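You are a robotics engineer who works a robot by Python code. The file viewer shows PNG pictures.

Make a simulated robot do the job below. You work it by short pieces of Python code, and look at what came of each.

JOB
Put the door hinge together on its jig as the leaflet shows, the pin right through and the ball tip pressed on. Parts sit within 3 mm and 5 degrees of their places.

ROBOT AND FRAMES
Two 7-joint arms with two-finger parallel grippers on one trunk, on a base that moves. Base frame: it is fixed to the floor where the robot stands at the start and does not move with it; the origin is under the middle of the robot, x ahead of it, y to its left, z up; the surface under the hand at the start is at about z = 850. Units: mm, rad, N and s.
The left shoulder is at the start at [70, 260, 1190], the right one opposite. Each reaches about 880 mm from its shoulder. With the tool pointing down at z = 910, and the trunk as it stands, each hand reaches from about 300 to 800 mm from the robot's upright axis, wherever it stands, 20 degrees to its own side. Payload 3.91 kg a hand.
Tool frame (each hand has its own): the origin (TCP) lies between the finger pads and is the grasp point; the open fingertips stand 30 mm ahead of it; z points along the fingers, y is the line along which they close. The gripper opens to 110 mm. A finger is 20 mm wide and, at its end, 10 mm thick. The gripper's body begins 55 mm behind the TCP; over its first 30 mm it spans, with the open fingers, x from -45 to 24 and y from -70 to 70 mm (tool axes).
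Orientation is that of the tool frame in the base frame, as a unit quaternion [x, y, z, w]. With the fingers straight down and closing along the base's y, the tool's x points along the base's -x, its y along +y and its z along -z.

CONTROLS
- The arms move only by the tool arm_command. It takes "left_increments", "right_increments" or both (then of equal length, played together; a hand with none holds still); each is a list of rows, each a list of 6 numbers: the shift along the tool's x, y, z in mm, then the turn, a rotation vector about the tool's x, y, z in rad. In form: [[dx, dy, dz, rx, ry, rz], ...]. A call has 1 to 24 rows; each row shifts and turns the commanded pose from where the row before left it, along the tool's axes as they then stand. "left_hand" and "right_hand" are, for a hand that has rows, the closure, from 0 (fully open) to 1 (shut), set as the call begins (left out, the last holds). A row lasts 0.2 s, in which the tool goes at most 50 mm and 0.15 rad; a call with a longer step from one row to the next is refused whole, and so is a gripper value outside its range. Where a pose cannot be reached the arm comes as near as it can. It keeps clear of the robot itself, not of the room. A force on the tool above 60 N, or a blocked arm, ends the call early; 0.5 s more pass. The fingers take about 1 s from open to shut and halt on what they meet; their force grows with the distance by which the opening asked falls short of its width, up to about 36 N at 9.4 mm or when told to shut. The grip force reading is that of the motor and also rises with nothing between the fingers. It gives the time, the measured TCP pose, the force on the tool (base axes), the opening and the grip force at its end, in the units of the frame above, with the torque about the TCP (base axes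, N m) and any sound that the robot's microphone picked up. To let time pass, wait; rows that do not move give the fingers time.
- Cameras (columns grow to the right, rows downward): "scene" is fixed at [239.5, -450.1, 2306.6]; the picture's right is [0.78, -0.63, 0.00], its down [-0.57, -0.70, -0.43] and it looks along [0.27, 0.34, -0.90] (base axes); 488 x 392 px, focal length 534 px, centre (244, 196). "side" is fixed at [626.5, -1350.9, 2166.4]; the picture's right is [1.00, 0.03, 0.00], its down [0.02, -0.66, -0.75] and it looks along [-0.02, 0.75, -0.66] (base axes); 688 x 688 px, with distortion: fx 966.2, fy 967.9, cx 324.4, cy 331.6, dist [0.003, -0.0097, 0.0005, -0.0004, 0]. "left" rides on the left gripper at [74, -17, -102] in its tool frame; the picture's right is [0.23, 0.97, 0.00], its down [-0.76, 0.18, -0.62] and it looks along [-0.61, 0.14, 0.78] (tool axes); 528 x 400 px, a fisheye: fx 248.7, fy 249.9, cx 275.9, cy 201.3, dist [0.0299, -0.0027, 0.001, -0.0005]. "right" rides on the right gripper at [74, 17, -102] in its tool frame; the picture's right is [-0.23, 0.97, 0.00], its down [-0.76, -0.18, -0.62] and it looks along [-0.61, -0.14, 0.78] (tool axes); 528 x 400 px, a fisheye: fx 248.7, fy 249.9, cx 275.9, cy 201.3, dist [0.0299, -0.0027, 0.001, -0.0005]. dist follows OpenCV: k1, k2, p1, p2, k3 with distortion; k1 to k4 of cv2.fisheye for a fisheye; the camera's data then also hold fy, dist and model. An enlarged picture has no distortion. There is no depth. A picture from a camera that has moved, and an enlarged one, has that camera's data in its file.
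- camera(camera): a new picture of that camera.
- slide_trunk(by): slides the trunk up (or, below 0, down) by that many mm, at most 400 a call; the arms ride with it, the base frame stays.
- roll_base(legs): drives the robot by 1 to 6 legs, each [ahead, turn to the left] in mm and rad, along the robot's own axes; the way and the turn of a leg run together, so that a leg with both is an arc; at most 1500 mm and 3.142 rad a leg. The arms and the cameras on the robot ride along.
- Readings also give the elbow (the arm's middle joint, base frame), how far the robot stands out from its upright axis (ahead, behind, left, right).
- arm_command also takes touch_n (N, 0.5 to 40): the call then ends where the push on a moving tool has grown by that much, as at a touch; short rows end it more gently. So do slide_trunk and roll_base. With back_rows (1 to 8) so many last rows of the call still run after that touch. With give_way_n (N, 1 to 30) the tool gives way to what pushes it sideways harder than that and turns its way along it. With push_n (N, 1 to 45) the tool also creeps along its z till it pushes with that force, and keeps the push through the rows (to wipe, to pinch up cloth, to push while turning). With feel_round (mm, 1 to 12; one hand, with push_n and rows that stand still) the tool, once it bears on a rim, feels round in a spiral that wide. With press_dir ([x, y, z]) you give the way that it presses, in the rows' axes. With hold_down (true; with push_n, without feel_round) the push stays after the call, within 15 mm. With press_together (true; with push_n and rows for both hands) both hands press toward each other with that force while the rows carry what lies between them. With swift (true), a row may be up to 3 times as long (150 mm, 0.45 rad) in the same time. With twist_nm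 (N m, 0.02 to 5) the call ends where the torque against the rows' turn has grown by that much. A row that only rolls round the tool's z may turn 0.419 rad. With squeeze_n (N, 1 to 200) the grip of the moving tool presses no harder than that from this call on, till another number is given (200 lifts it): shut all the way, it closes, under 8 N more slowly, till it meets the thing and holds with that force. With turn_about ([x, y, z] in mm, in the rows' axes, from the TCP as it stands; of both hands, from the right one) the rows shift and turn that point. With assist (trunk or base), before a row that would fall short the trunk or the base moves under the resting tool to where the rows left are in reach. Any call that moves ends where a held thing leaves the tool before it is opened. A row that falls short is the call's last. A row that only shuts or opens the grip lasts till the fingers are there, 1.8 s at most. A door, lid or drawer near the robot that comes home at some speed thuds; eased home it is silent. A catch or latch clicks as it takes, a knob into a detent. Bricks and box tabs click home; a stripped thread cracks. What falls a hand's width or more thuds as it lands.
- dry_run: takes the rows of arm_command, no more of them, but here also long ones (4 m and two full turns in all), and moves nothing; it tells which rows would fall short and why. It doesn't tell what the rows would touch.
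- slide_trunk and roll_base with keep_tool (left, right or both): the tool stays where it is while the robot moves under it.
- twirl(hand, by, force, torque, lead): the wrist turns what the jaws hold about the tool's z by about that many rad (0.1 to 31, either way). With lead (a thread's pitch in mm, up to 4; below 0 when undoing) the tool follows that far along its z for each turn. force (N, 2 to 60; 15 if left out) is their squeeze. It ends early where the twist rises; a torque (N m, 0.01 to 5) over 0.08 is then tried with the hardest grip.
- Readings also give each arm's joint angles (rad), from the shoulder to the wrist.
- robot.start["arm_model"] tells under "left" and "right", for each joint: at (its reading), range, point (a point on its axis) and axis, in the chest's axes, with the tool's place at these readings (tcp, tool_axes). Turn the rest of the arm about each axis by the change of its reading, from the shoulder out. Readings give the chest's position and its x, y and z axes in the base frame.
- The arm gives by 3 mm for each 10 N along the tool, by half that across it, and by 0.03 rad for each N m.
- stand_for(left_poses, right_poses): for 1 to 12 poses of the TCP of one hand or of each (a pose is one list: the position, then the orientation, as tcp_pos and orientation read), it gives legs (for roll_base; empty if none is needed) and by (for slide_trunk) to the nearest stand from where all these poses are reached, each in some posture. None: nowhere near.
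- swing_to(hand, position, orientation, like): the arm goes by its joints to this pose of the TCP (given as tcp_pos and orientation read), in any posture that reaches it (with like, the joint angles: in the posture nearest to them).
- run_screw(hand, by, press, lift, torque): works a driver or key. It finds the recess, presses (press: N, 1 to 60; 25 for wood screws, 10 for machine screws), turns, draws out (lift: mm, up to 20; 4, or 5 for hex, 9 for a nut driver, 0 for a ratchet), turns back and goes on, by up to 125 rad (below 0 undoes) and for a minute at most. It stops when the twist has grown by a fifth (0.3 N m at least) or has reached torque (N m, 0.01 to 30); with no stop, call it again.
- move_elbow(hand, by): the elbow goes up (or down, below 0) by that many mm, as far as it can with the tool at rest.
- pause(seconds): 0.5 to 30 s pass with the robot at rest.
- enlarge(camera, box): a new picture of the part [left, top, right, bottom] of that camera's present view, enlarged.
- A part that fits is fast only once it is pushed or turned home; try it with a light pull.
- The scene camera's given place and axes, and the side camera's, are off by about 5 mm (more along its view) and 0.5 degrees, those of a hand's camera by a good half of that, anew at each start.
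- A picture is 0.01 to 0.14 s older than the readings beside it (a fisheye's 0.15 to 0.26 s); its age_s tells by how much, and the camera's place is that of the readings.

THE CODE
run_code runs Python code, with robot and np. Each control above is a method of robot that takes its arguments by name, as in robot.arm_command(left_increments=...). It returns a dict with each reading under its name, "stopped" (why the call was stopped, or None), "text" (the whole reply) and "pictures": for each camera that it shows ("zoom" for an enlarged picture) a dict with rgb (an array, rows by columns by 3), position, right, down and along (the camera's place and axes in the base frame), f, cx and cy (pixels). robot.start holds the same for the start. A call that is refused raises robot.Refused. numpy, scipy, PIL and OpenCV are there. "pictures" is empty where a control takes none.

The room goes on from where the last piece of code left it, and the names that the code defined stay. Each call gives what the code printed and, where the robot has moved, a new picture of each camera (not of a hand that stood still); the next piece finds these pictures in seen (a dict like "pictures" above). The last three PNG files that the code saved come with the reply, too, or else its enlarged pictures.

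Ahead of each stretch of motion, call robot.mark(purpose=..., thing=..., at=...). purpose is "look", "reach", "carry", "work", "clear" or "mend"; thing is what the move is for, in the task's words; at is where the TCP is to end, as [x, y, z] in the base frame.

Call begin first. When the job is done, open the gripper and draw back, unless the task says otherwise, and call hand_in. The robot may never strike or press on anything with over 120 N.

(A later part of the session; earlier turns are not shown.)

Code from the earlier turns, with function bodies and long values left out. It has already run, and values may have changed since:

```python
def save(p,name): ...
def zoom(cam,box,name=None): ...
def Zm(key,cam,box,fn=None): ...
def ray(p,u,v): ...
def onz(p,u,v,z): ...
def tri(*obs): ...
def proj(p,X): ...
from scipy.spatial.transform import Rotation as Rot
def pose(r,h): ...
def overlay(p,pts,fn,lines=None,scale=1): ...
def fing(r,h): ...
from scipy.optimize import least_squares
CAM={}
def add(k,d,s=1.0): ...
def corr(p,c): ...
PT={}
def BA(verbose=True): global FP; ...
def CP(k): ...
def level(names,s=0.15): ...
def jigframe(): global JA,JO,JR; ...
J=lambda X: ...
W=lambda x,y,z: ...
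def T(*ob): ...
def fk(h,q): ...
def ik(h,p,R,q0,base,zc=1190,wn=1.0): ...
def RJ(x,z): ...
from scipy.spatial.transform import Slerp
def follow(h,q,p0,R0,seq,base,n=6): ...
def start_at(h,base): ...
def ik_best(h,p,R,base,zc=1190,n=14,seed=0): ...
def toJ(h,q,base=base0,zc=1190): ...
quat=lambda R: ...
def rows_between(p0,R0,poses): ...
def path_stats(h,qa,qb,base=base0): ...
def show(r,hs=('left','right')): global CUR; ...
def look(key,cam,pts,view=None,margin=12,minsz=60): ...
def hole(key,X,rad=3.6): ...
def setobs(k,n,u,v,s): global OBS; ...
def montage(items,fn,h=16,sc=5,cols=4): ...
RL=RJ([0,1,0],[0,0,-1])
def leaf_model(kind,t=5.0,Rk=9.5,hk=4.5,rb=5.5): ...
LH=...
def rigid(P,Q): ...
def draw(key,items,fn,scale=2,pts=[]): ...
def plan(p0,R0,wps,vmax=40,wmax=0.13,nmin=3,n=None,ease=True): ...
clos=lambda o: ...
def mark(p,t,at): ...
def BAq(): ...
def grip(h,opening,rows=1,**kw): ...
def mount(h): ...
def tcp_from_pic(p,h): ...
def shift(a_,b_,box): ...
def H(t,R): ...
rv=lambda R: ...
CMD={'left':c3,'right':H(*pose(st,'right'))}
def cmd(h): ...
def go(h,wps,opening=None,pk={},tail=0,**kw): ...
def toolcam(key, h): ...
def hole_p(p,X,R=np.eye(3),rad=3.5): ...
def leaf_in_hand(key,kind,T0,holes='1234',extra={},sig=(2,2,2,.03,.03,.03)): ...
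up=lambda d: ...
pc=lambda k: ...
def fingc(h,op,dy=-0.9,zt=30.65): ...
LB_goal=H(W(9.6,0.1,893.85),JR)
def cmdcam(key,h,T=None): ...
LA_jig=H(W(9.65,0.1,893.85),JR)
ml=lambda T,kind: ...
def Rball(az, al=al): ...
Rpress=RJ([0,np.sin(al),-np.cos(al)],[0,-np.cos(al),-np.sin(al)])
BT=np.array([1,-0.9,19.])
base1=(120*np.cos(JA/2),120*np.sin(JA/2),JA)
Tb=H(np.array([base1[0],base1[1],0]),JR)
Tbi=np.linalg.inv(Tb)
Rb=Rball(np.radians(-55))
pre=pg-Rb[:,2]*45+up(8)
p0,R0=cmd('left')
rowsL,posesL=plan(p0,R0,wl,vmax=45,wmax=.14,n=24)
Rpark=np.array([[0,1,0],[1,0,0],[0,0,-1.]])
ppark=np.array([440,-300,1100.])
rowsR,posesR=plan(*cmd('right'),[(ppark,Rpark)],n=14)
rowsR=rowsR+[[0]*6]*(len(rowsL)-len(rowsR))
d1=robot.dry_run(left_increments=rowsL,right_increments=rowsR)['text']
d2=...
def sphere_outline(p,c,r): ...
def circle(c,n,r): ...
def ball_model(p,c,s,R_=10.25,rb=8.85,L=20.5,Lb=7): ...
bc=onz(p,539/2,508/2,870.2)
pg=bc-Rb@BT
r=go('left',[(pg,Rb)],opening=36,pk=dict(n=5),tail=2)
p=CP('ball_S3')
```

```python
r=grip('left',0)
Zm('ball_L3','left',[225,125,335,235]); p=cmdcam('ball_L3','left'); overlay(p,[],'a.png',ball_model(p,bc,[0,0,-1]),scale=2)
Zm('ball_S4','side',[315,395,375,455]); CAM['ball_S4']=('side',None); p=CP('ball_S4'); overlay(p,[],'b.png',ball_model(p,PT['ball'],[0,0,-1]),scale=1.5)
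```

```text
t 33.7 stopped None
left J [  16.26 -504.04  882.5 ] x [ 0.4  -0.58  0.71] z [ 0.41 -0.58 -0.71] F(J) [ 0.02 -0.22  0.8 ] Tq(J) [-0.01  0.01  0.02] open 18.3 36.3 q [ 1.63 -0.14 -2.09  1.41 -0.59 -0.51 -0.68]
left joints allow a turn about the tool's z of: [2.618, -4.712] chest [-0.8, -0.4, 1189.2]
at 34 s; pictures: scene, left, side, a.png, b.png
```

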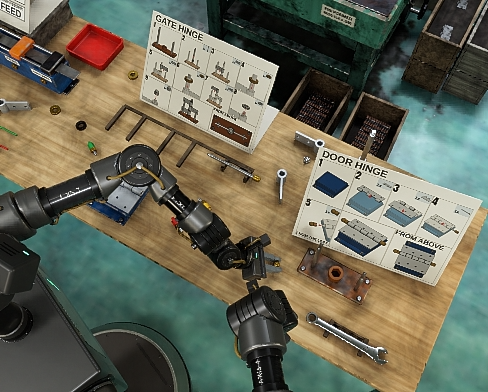

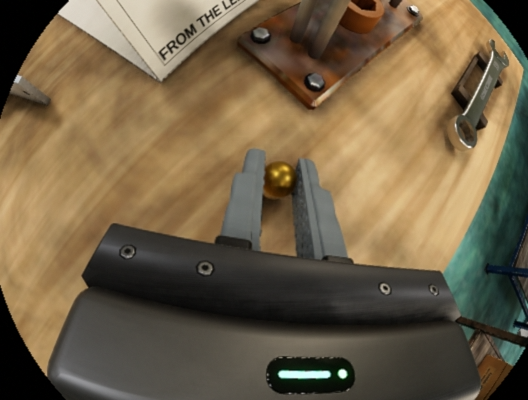

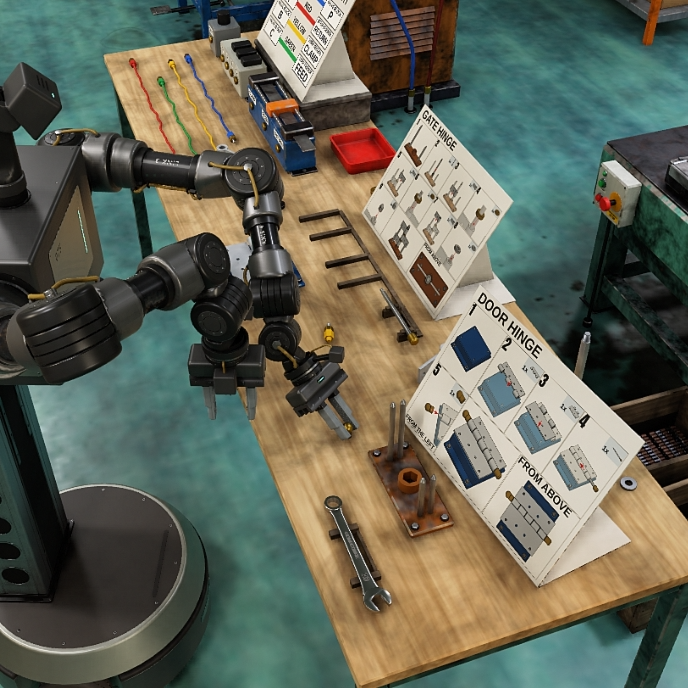

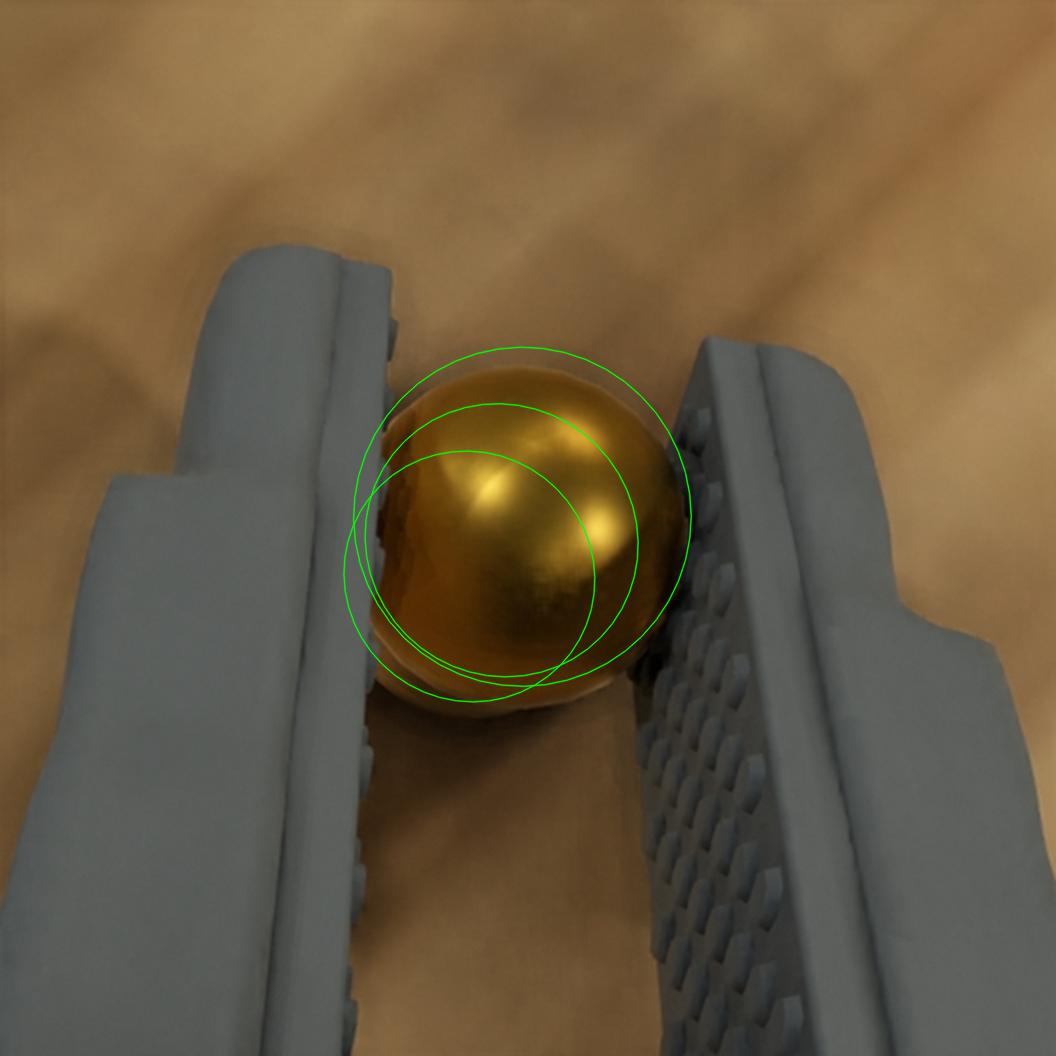

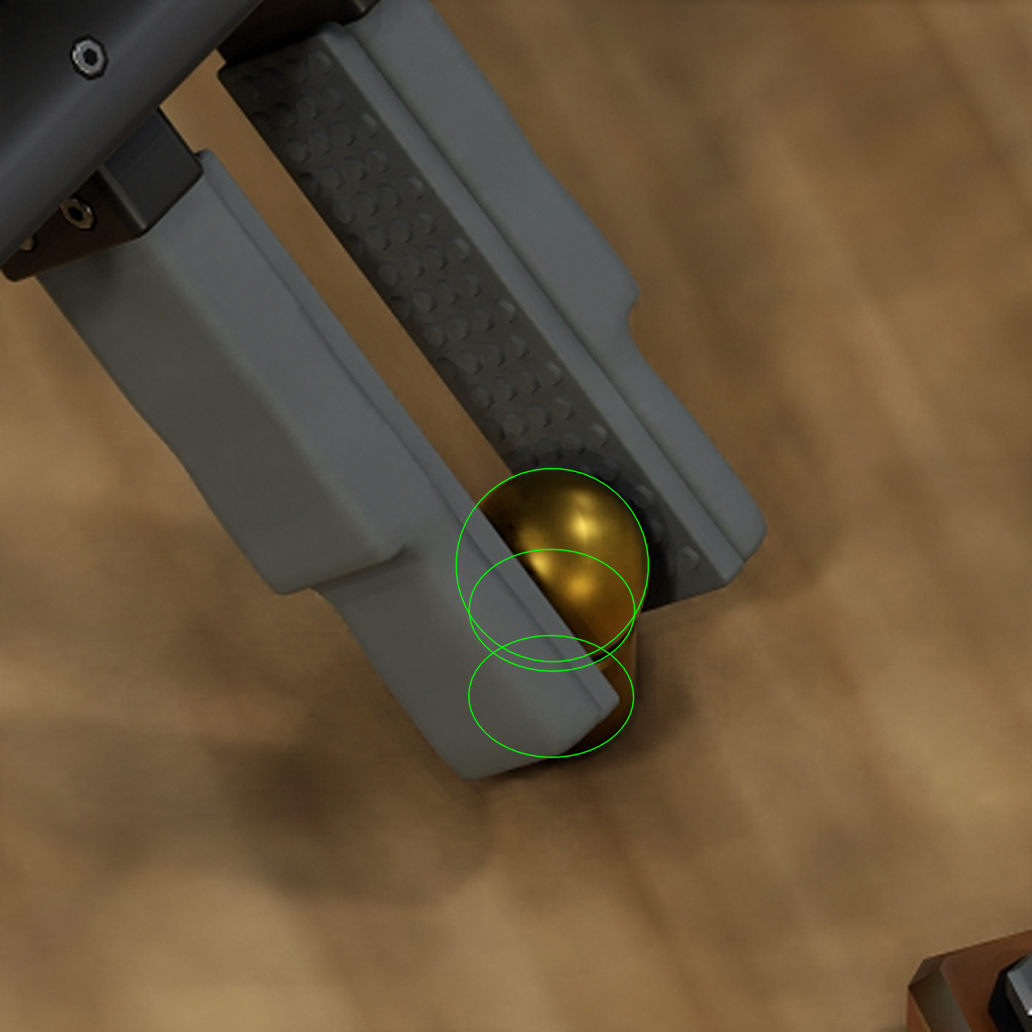

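```python
p=cmdcam('ball_L3','left'); bc2=onz(p,517/2,536/2,870.2); BT2=(np.linalg.inv(CMD['left'])@np.r_[bc2,1])[:3]; print(BT2)
S_t=CMD['left'][:3,:3].T@np.array([0,0,-1.]); print(S_t)
wait=H(W(10,130,1045),Rpress); w0=Tbi@wait
p0,R0=cmd('left'); sl=Slerp([0,1],Rot.from_matrix([R0,w0[:3,:3]])); print(Rot.from_matrix(R0.T@w0[:3,:3]).magnitude(),J(w0[:3,3]))
wl=[(p0+up(30),R0),(W(0,-440,985),sl(.15).as_matrix()),(w0[:3,3],w0[:3,:3])]
rows,poses=plan(p0,R0,wl,vmax=42,wmax=.135); print(len(rows))
d=robot.dry_run(left_increments=rows)['text']; print(d)
if d.startswith('every'):
    mark('carry','ball tip',w0[:3,3])
    r=go('left',wl,pk=dict(vmax=42,wmax=.135))
```

```text
[ 0.14 -0.97 18.14]
[-0.71  0.    0.71]
2.4632421569306695 [ -21.    -13.28 1045.  ]
21
every row is in reach
t 38.3 stopped None
left J [ -20.91  -13.64 1042.7 ] x [ 0.26  0.66 -0.71] z [-0.26 -0.66 -0.71] F(J) [-0.32  0.55 -0.5 ] Tq(J) [ 0.02 -0.01  0.  ] open 18.4 35.9 q [ 1.73  1.36 -1.56  2.15 -1.03  0.61  1.04]
left joints allow a turn about the tool's z of: [4.014, -1.92] chest [0.9, -0.6, 1190.8]
at 38 s; pictures: scene, left, side
```

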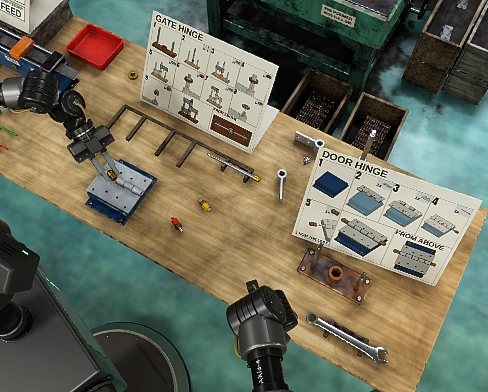

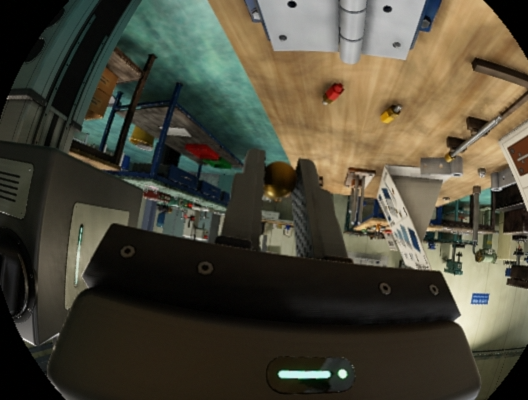

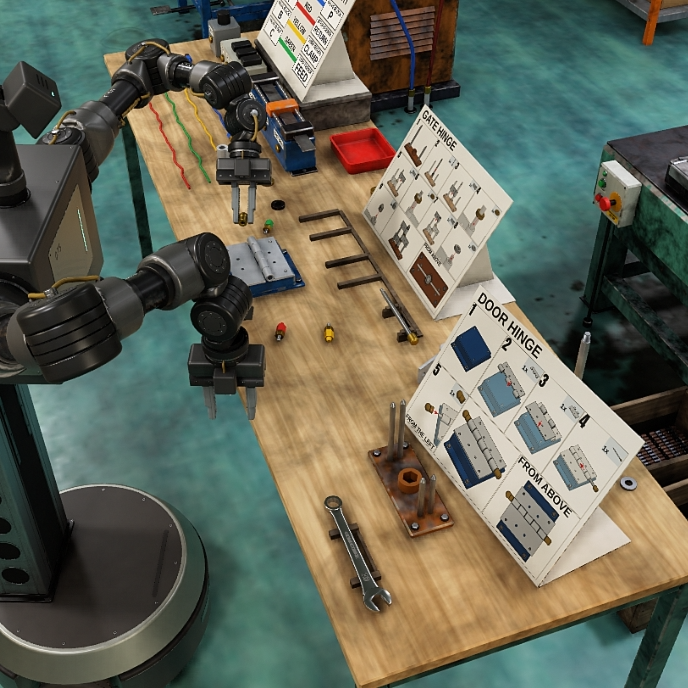

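```python
r=robot.pause(seconds=0.5); CUR=r
Zm('Hs','side',[230,228,300,298]); CAM['Hs']=('side',None); overlay(CP('Hs'),[],'a.png',[l for l in ml(LA_jig,'A')[2:]],scale=1.5)
Zm('Hc','scene',[85,152,165,216]); CAM['Hc']=('scene',None); overlay(CP('Hc'),[],'b.png',scale=2)
Zm('Bs','side',[228,200,260,232]); CAM['Bs']=('side',None); p=CP('Bs'); p['rgb']=255*(p['rgb']/255.)**.7
c_=(CMD['left']@np.r_[BT2,1])[:3]; s_=CMD['left'][:3,:3]@S_t
overlay(p,[],'c.png',ball_model(p,c_,s_),scale=1.5)
```

```text
at 39 s; pictures: scene, side, a.png, b.png, c.png
```

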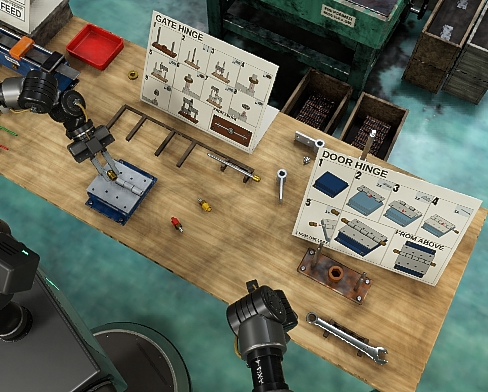

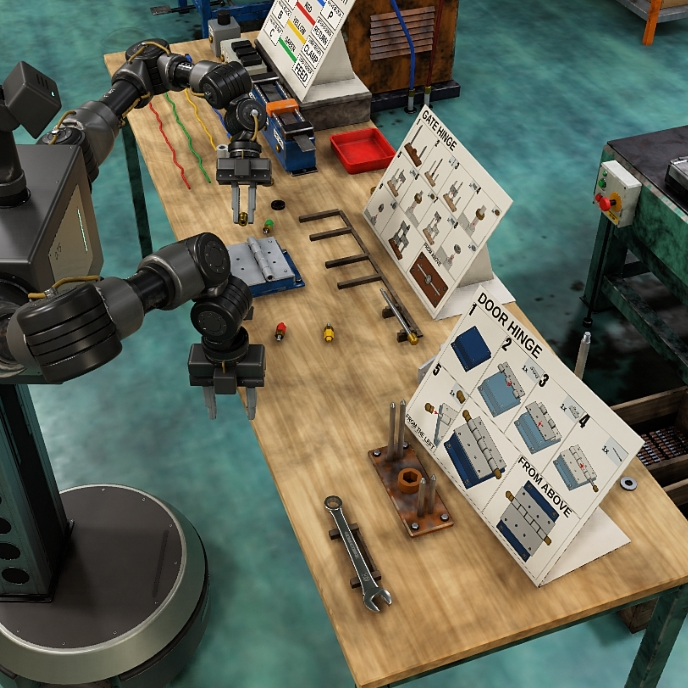

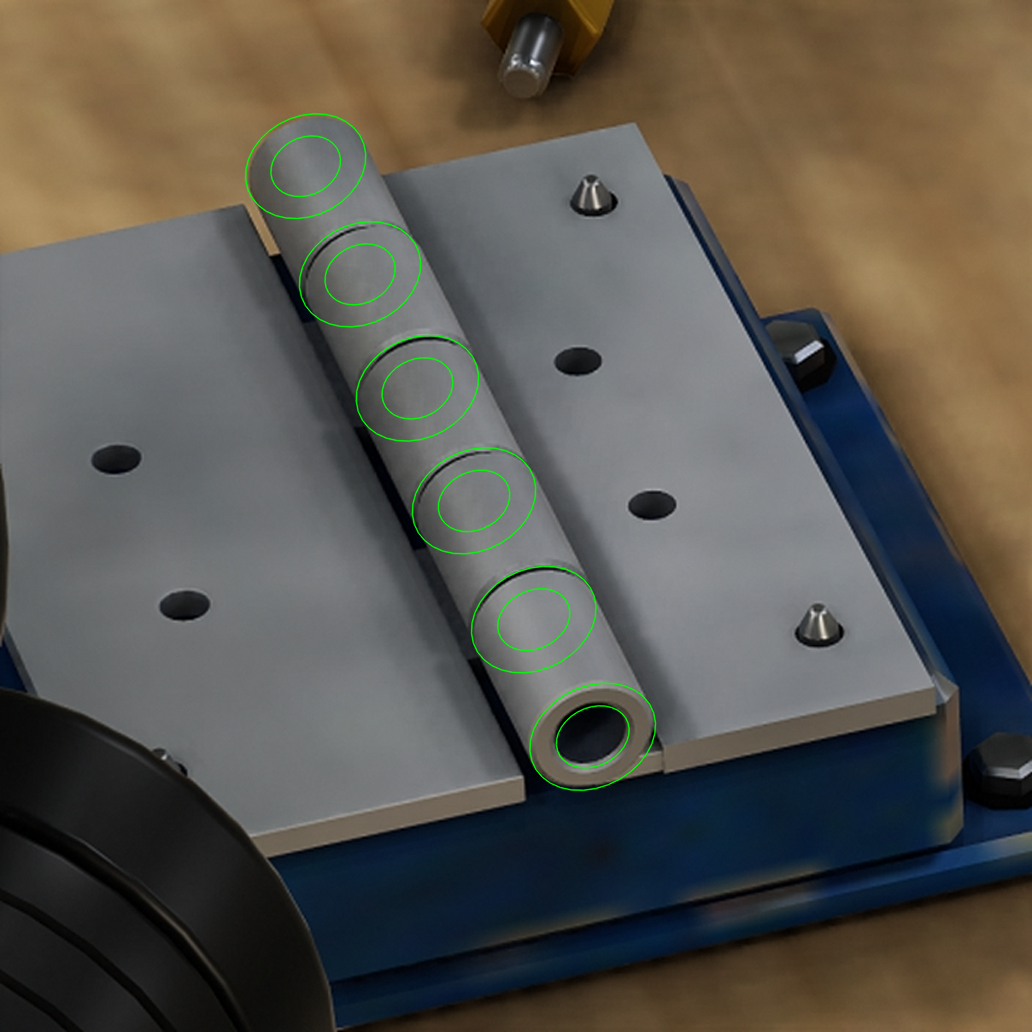

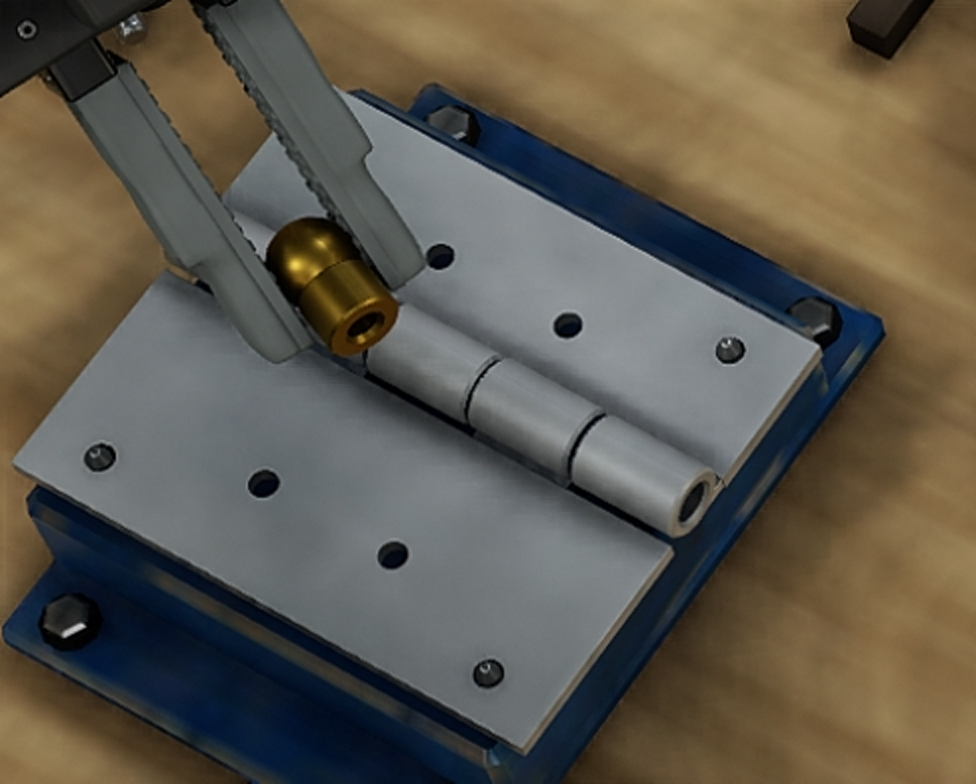

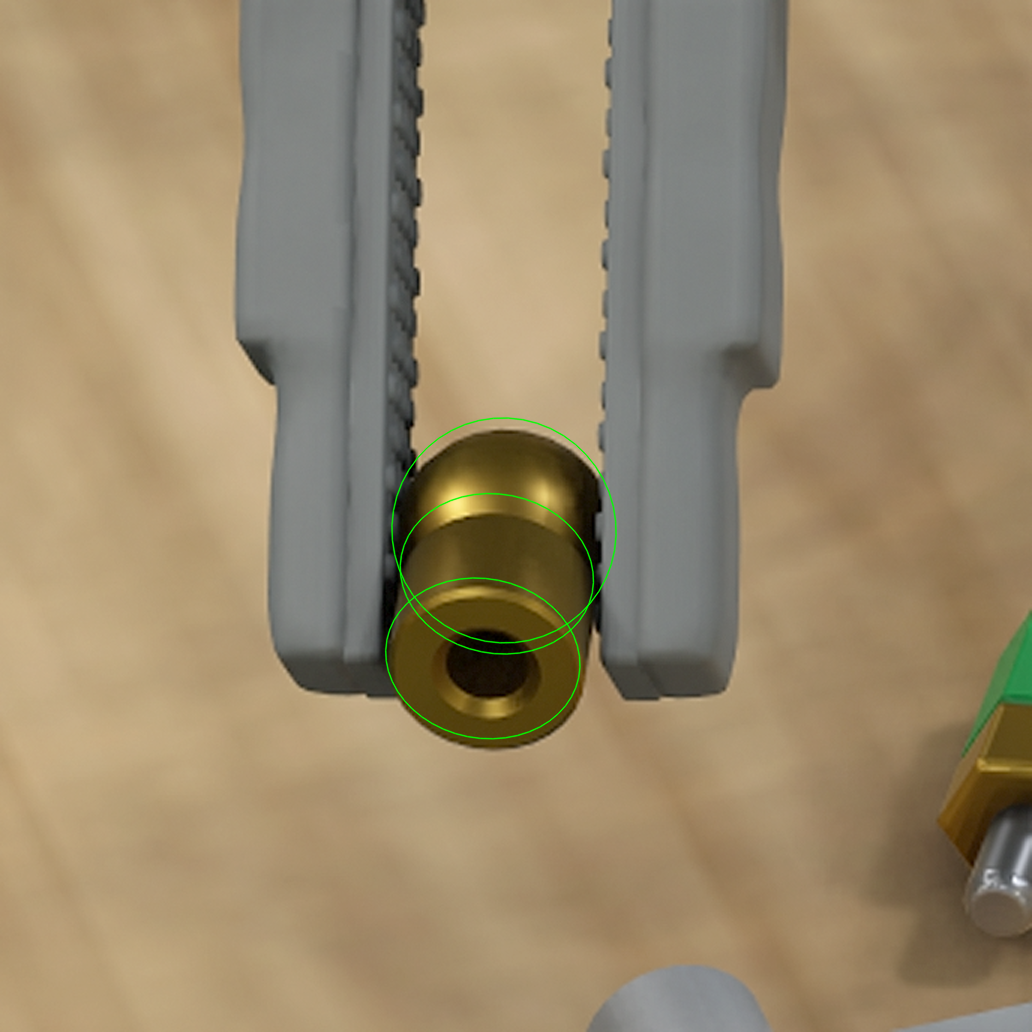

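```python
qR=np.array(CUR['right_joint angles']); TR=Tb@CMD['right']
follow('right',qR,TR[:3,3],TR[:3,:3],[('above',W(225,-338,960),RL),('pin',W(230,-337,896),RL),('lift',W(230,-337,940),RL),('pre',W(10,-265,922),RL),('in',W(10,-86,920),RL),('out',W(-10,-150,1020),RL)],base1,n=4)
P7=lambda p,R:[float(x) for x in p]+quat(R)
print(robot.stand_for(right_poses=[P7(W(230,-337,896),RL),P7(W(10,-265,922),RL),P7(W(10,-86,920),RL)],left_poses=[P7(W(10,108,912),Rpress),P7(wait[:3,3],Rpress)])['text'])
Zm('P_side2','side',[372,280,427,350]); CAM['P_side2']=('side',None)
def pin_model(p,c,d,Lh=20,rh=9,Ls=151.5,rs=5,Lt=11,rt=3.5):
    # c: centre of the head's shoulder, d: towards the tip
    d=np.array(d,float); L=[circle(c-d*Lh,d,rh-2),circle(c-d*(Lh-2),d,rh),circle(c,d,rh),circle(c+d*Ls,d,rs),circle(c+d*(Ls+Lt),d,rt)]
    n=np.cross(d,c-p['position']); n/=np.linalg.norm(n)
    return L+[[c+s*rs*n,c+s*rs*n+d*Ls] for s in(1,-1)]
X1=tri((CP('P_side'),158,92),(CP('P_scene'),57,103))[0]; X2=tri((CP('P_side'),492,614),(CP('P_scene'),440,295))[0]; print(J(X1),J(X2))
dp=(X1-X2)/np.linalg.norm(X1-X2); print(JR.T@dp,np.linalg.norm(X1-X2))
overlay(CP('P_side2'),[],'a.png',pin_model(CP('P_side2'),X2+20*dp,dp),scale=1.5); overlay(CP('P_scene'),[],'b.png',pin_model(CP('P_scene'),X2+20*dp,dp),scale=2)
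```

```text
above    err   0.0 marg 0.27 q [ 1.93  0.16 -2.23  1.33 -1.06  0.48 -1.96] elbow [  40. -481. 1305.]
  pin      err   0.0 marg 0.30 q [ 1.81  0.13 -2.27  1.27 -0.99  0.42 -1.97] elbow [  52. -473. 1261.]
  lift     err   0.0 marg 0.30 q [ 1.89  0.14 -2.25  1.29 -1.04  0.47 -1.97] elbow [  45. -476. 1291.]
  pre      err   0.0 marg 0.37 q [ 1.91  0.13 -2.04  2.14 -1.04  0.07 -1.19] elbow [  42. -468. 1304.]
  in       err   0.0 marg 0.09 q [ 1.88 -0.31 -1.96  1.66 -1.06  0.25 -1.16] elbow [  18. -303. 1287.]
  out      err   0.0 marg 0.14 q [ 2.08 -0.1  -1.8   1.95 -1.12  0.37 -1.06] elbow [  10. -378. 1365.]
legs: [[0.0, 0.464], [167.7, 0.0], [0.0, -0.202]]
by: 0.0
[ 229.86 -163.24  873.53] [ 230.32 -345.27  873.99]
[-0.  1. -0.] 182.03223942233382
at 39 s; pictures: scene, side, a.png, b.png
```

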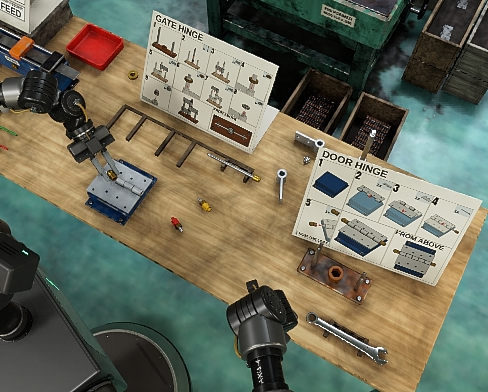

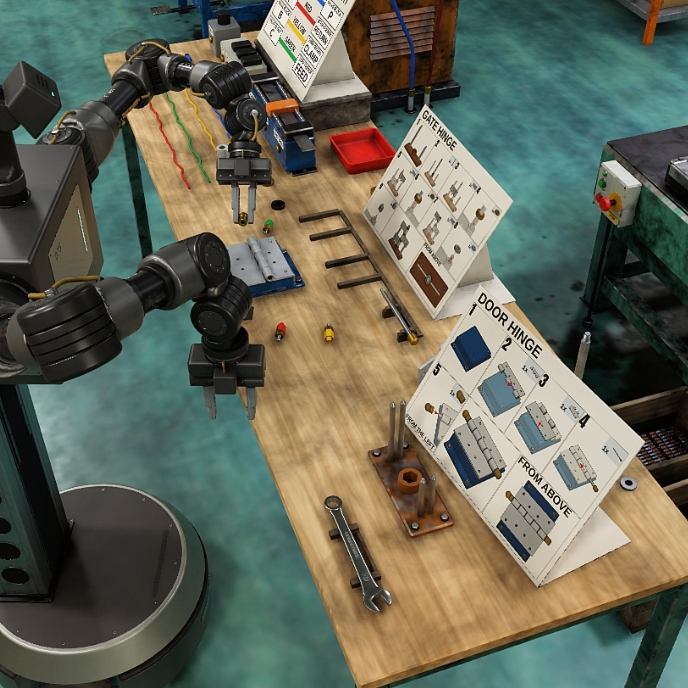

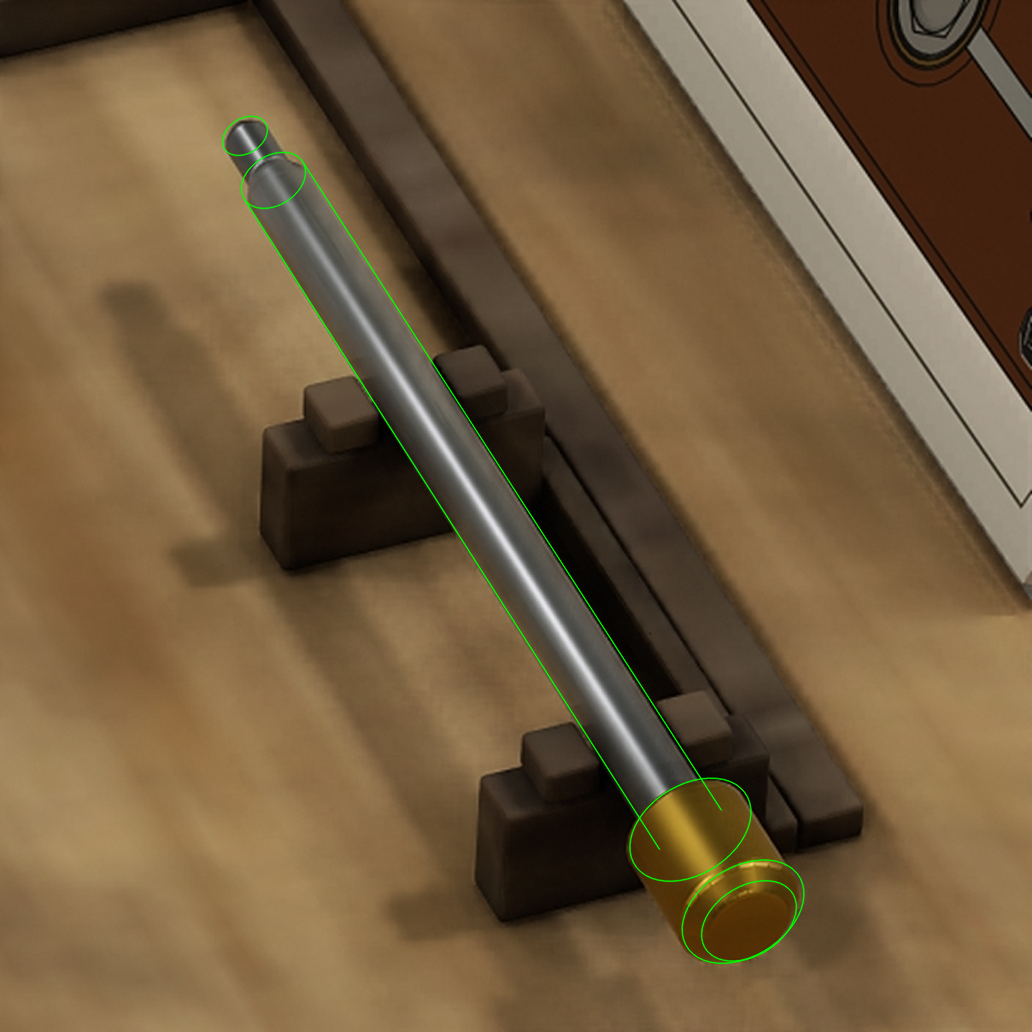

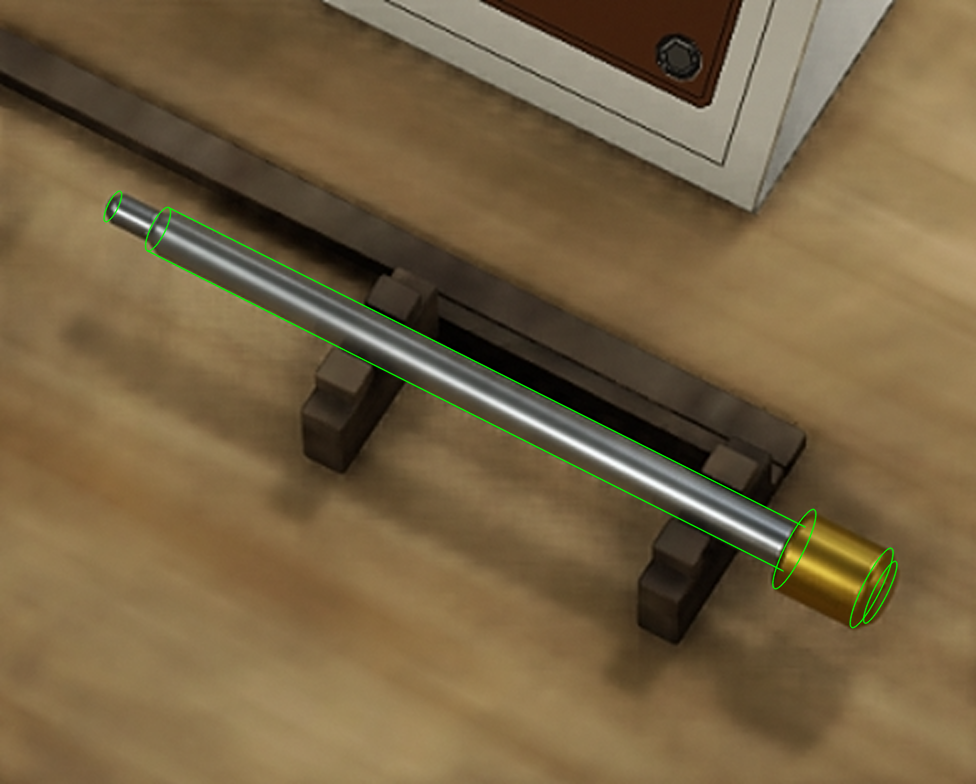

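```python
def arcT(L,a):
    return H(np.array([L*np.sin(a)/a,L*(1-np.cos(a))/a,0]),Rot.from_euler('z',a).as_matrix())
for L_,a_r in [(120,.369),(130,.40),(140,.43)]:
    Ti=np.linalg.inv(arcT(L_,a_r)); f=lambda p,R:((Ti@H(p,R))[:3,3],(Ti@H(p,R))[:3,:3])
    seqR=[f(W(225,-338,960),RL),f(W(230,-337,896),RL),f(W(230,-337,940),RL),f(W(10,-265,922),RL),f(W(10,-170,921),RL),f(W(10,-80,920),RL),f(W(10,-80,920),RL),f(W(10,-80,920),RL)]
    seqL=[cmd('left')]*6+[f(W(10,150,912),Rpress),f(W(10,105,912),Rpress)]
    print(L_,a_r,robot.dry_run(right_increments=rows_between(*cmd('right'),seqR),left_increments=rows_between(*cmd('left'),seqL))['text'],J((arcT(L_,a_r)@CMD['left'])[:3,3]),J((arcT(L_,a_r)@CMD['right'])[:3,3]))
```

```text
120 0.369 every row is in reach [   9.3   130.17 1045.  ] [  49.87 -485.53 1100.  ]
130 0.4 every row is in reach [   9.32  142.57 1045.  ] [  68.96 -471.58 1100.  ]
140 0.43 every row is in reach [   9.29  154.52 1045.  ] [  87.33 -457.57 1100.  ]
at 39 s; pictures: scene, side
```

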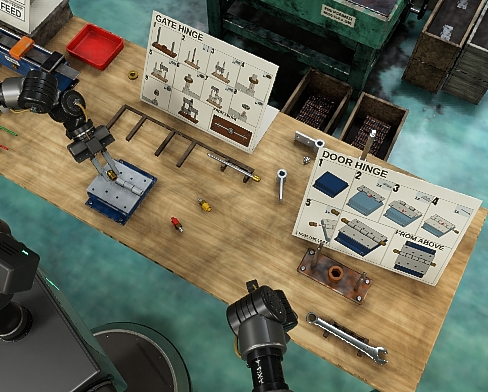

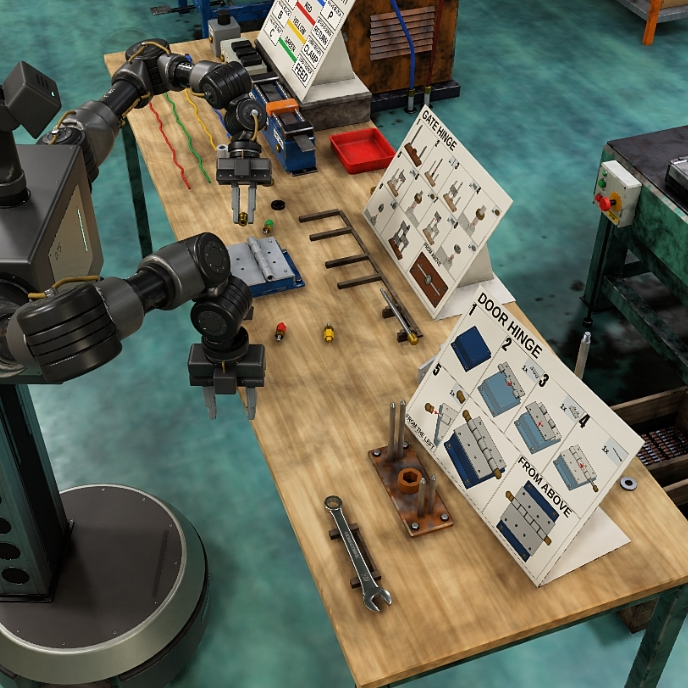

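```python
b0=np.array(CUR['robot x, y, heading'])
mark('reach','hinge pin',(arcT(130,.4)@CMD['right'])[:3,3])
r=robot.roll_base(legs=[[130,0.40]]); show(r); print(r['robot x, y, heading'],b0)
r=robot.pause(seconds=0.5); show(r); print(r['robot x, y, heading'],r['chest axes'])
```

```text
t 41.1 stopped None
left J [   9.97  139.74 1043.5 ] x [-0.02  0.71 -0.71] z [ 0.02 -0.71 -0.71] F(J) [-0.16 -0.69  0.3 ] Tq(J) [-0.04  0.03  0.03] open 18.4 35.5 q [ 1.73  1.36 -1.56  2.16 -1.03  0.61  1.04]
right J [  68.99 -472.75 1100.7 ] x [-0.03  1.   -0.  ] z [-0. -0. -1.] F(J) [-0.29  0.65  0.7 ] Tq(J) [-0.02  0.02 -0.01] open 49.6 0.0 q [ 2.4   0.71 -2.15  2.12 -1.26  0.52 -1.83]
 chest [128.1, 25.7, 1190.7]
[126.0, 25.7, 0.4] [-0.4  2.1 -0. ]
t 41.6 stopped None
left J [  10.23  139.85 1043.3 ] x [-0.02  0.71 -0.71] z [ 0.02 -0.71 -0.71] F(J) [0.8  0.12 0.1 ] Tq(J) [-0.02  0.01  0.03] open 18.4 36.1 q [ 1.73  1.36 -1.56  2.16 -1.03  0.61  1.04]
right J [  69.32 -472.45 1100.7 ] x [-0.04  1.   -0.  ] z [-0. -0. -1.] F(J) [-0.43  0.27  1.  ] Tq(J) [-0.02 -0.02  0.02] open 49.6 0.1 q [ 2.4   0.71 -2.15  2.12 -1.26  0.52 -1.83]
 chest [128.3, 26.0, 1190.7]
[126.0, 25.7, 0.4] [[0.9217, 0.388, 0.0], [-0.388, 0.9217, -0.0001], [0.0, 0.0001, 1.0]]
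at 42 s; pictures: scene, right, left, side
```

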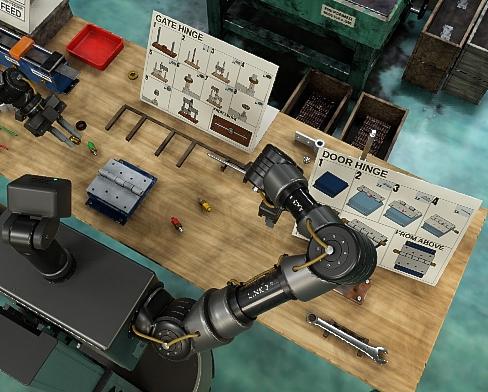

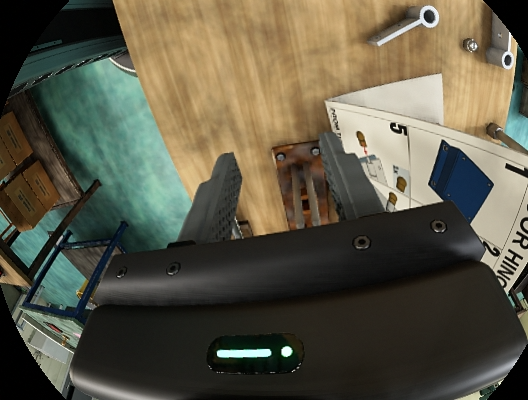

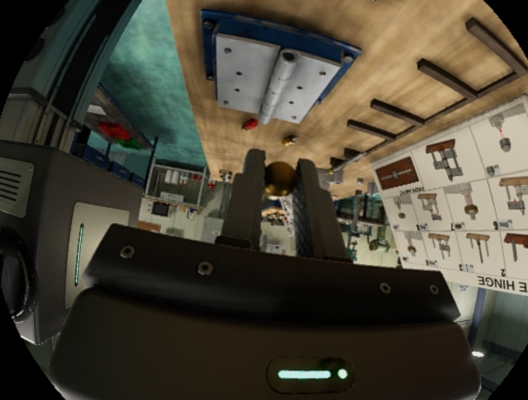

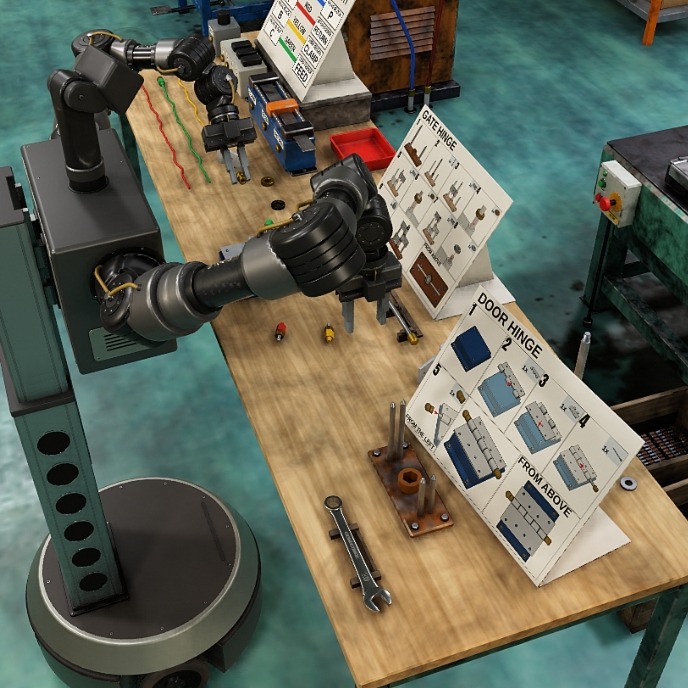

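```python
Tm=H(np.array([127.2,24.8,0]),Rot.from_euler('z',0.3988).as_matrix())
for h in CMD: CMD[h]=Tm@CMD[h]
for h in CMD:
    t,R=pose(CUR,h); tp,Rp=tcp_from_pic(seen[h],h); c,Rc=cmd(h)
    print(h,J(c),'read-cmd',JR.T@(t-c),1000*JR.T@Rot.from_matrix(R@Rc.T).as_rotvec(),'pic-cmd',JR.T@(tp-c),1000*JR.T@Rot.from_matrix(Rp@Rc.T).as_rotvec())
# hinge features on the jig, from the fixed cameras
HP={}
for kind,T_ in (('A',LA_jig),('B',LB_goal)):
    for n in '23':
        X=(T_@np.r_[LH[kind][n],1])[:3]; ob=[(CP(k),*hole(k,X)[0]) for k in ('Hs','Hc')]
        Y,e=tri(*ob); HP[kind+n]=Y; print(kind,n,J(Y)-J(X),e,J(onz(*ob[0],893.85))-J(X))
Zm('H_L11','left',[205,20,345,160]); p=cmdcam('H_L11','left')
overlay(p,[PT[n] for n in ['pNL','pNR','pFL','pFR']],'a.png',ml(LA_jig,'A')+ml(LB_goal,'B')[:2],scale=2)
```

```text
left [  10.    141.08 1045.  ] read-cmd [ 0.23 -1.22 -1.7 ] [ 2.39 -1.68 -3.88] pic-cmd [-1.39 -0.51  0.39] [ 1.83 -0.98 -4.26]
right [  68.9  -473.15 1100.  ] read-cmd [0.41 0.7  0.7 ] [-2.31  3.26  5.42] pic-cmd [ 0.43 -0.21  0.06] [-0.87 -0.39  1.37]
A 2 [ 0.15  0.09 -0.17] [0.02, 0.02] [ 0.06 -0.14 -0.  ]
A 3 [ 0.12  0.18 -0.23] [0.03, 0.03] [ 0.01 -0.12 -0.  ]
B 2 [ 0.53  0.71 -0.43] [0.02, 0.02] [ 0.38  0.14 -0.  ]
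B 3 [ 0.46  0.77 -0.49] [0.05, 0.05] [ 0.26  0.13 -0.  ]
at 42 s; pictures: a.png
```

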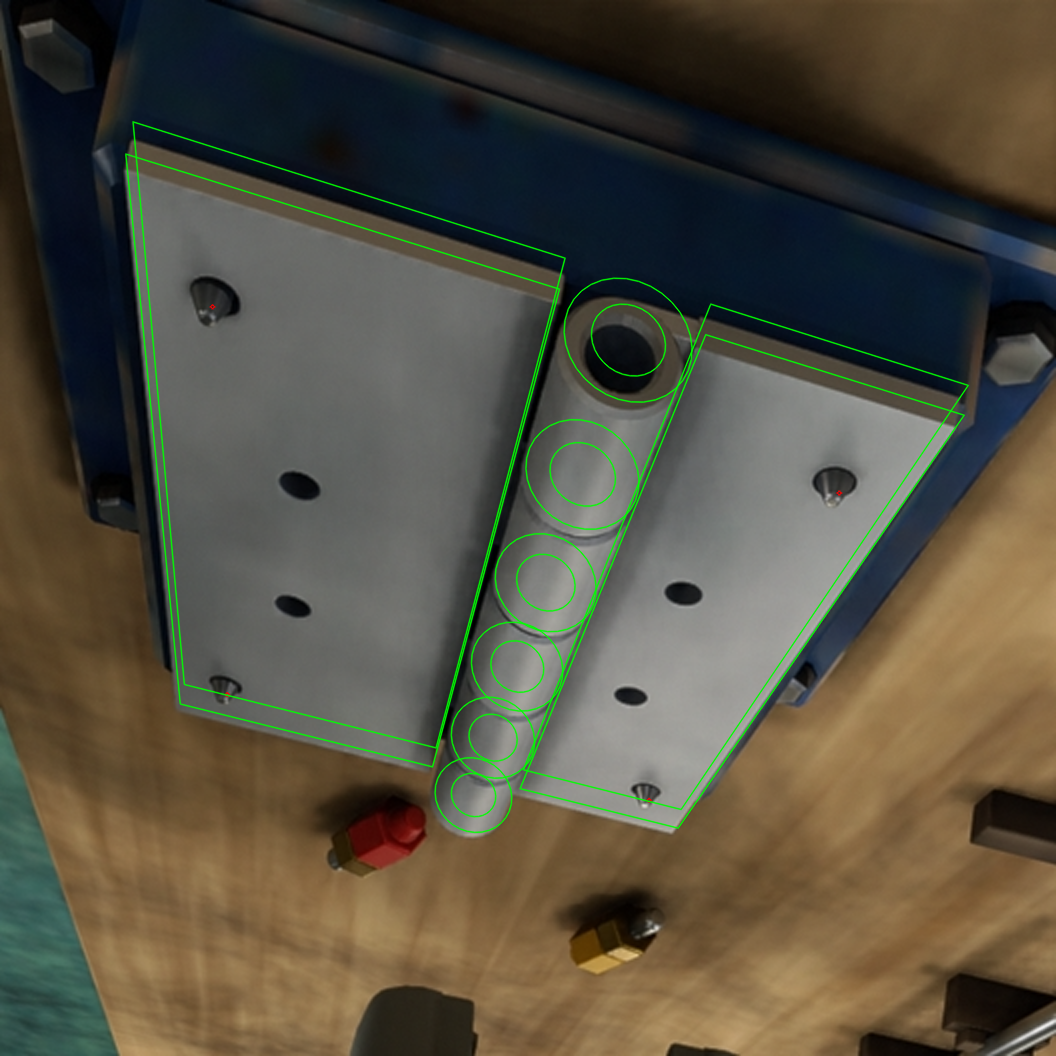

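```python
def pnp(p,pts,uv,sig,prior=(3,3,3,.02,.02,.02)):
    s=least_squares(lambda x:np.r_[np.concatenate([(proj(corr(p,x),X)-u)/w for X,u,w in zip(pts,uv,sig)]),x/prior],np.zeros(6))
    print('pnp',s.x[:3],1000*s.x[3:],'res',np.abs(s.fun[:-6]).max().round(2)); return s.x
LA_jig=H(W(9.7,0.0,893.85),JR); LB_jig=H(W(9.95,0.25,893.85),JR)
LH['A']['IL']=(11,75,0); LH['A']['IR']=(11,-75,0)
fp=lambda T,k,n:(T@np.r_[LH[k][n],1])[:3]
p=cmdcam('H_L11','left'); pts=[];uv=[];sg=[]
for T_,k,d in [(LB_jig,'B',dict(NL=(127,171),FL=(556,305),NR=(178,709),FR=(431,771))),(LA_jig,'A',dict(IL=(699,349),FL=(958,428),FR=(675,833),IR=(519,793)))]:
    for n,u in d.items(): pts.append(fp(T_,k,n)); uv.append(np.array(u)/2-.25); sg.append(1)
for n,u in dict(pNL=(209,321),pFL=(833,502),pNR=(223,700),pFR=(644,804)).items(): pts.append(PT[n]); uv.append(np.array(u)/2-.25); sg.append(1)
x=pnp(p,pts,uv,sg)
for T_,k in [(LB_jig,'B'),(LA_jig,'A')]:
    for n in '23': pts.append(fp(T_,k,n)); uv.append(hole_p(corr(p,x),pts[-1])[0]); sg.append(.4)
xL=pnp(p,pts,uv,sg)
pP=W(230.3,-336.5,896.5)
mark('reach','hinge pin',pP)
r=go('right',[(W(190,-360,1010),RL),(pP+up(32),RL)],opening=40,pk=dict(vmax=35),tail=2)
```

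```text
pnp [ 0.03 -2.09 -1.89] [-4.06  1.16  2.59] res 1.14
pnp [-0.21 -2.   -1.76] [-3.55  3.05  2.61] res 2.02
t 44.2 stopped None
right J [ 229.85 -335.63  929.2 ] x [-0.01  1.    0.  ] z [-0.01  0.   -1.  ] F(J) [-0.42 -0.26 -0.3 ] Tq(J) [-0.01 -0.01 -0.01] open 39.9 0.0 q [ 1.88  0.2  -2.23  1.38 -1.04  0.41 -1.93]
right joints allow a turn about the tool's z of: [5.061, -1.222] chest [127.1, 25.5, 1191.2]
at 44 s; pictures: scene, right, side
```

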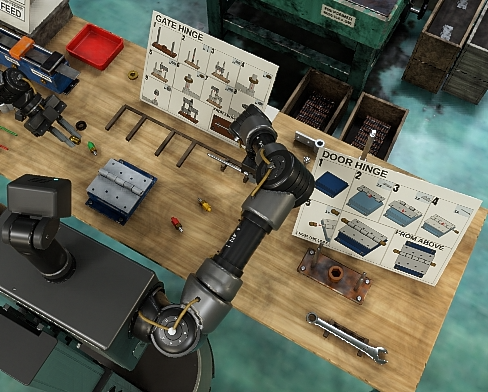

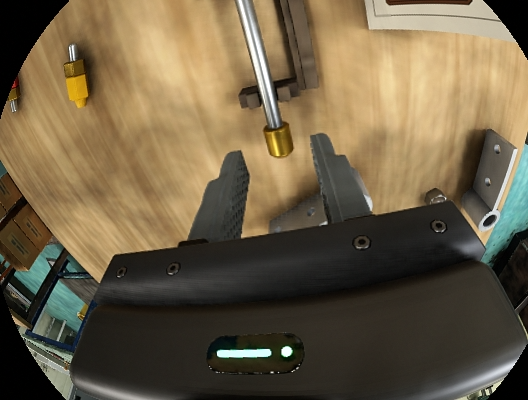

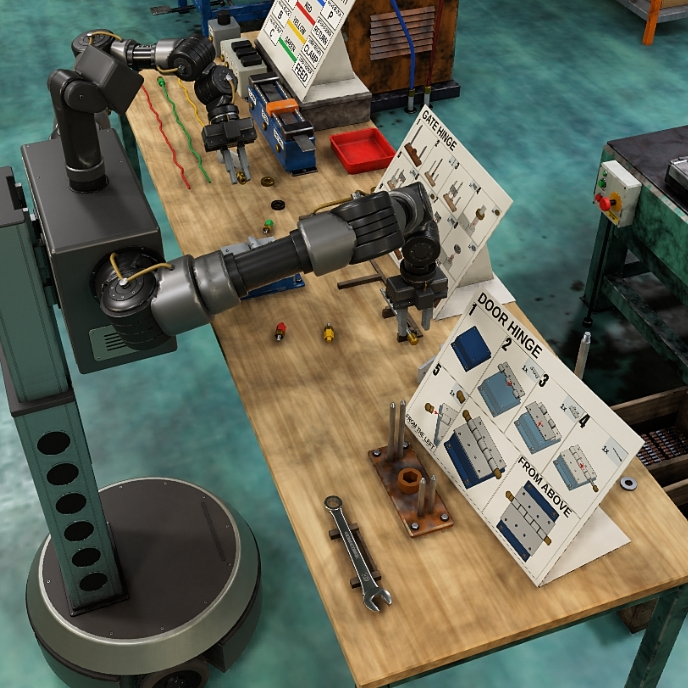

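```python
pinS=W(230.25,-325.2,873.9); pinD=JR@np.array([-0.002,1,-0.001]); pinD/=np.linalg.norm(pinD)
def pin_model(p,c,d,Lh=21,rh=9,Ls=152,rs=4.9,Lt=10,rt=3.5):
    d=np.array(d,float); L=[circle(c-d*Lh,d,rh-2.5),circle(c-d*(Lh-3),d,rh),circle(c,d,rh),circle(c,d,rs),circle(c+d*Ls,d,rs),circle(c+d*(Ls+Lt),d,rt)]
    n=np.cross(d,c-p['position']); n/=np.linalg.norm(n)
    return L+[[c+s*rs*n+d*u for u in np.linspace(0,Ls,9)] for s in(1,-1)]
Zm('P_R1','right',[190,0,370,180]); p=cmdcam('P_R1','right'); overlay(p,[],'a.png',pin_model(p,pinS,pinD)+fingc('right',39.9,dy=0,zt=30),scale=2)
Zm('P_S3','side',[385,295,445,355]); CAM['P_S3']=('side',None); p=CP('P_S3'); p['rgb']=255*(p['rgb']/255.)**.7; overlay(p,[],'b.png',pin_model(p,pinS,pinD)+fingc('right',39.9,dy=0,zt=30),scale=1.5)
```

```text
at 44 s; pictures: a.png, b.png
```

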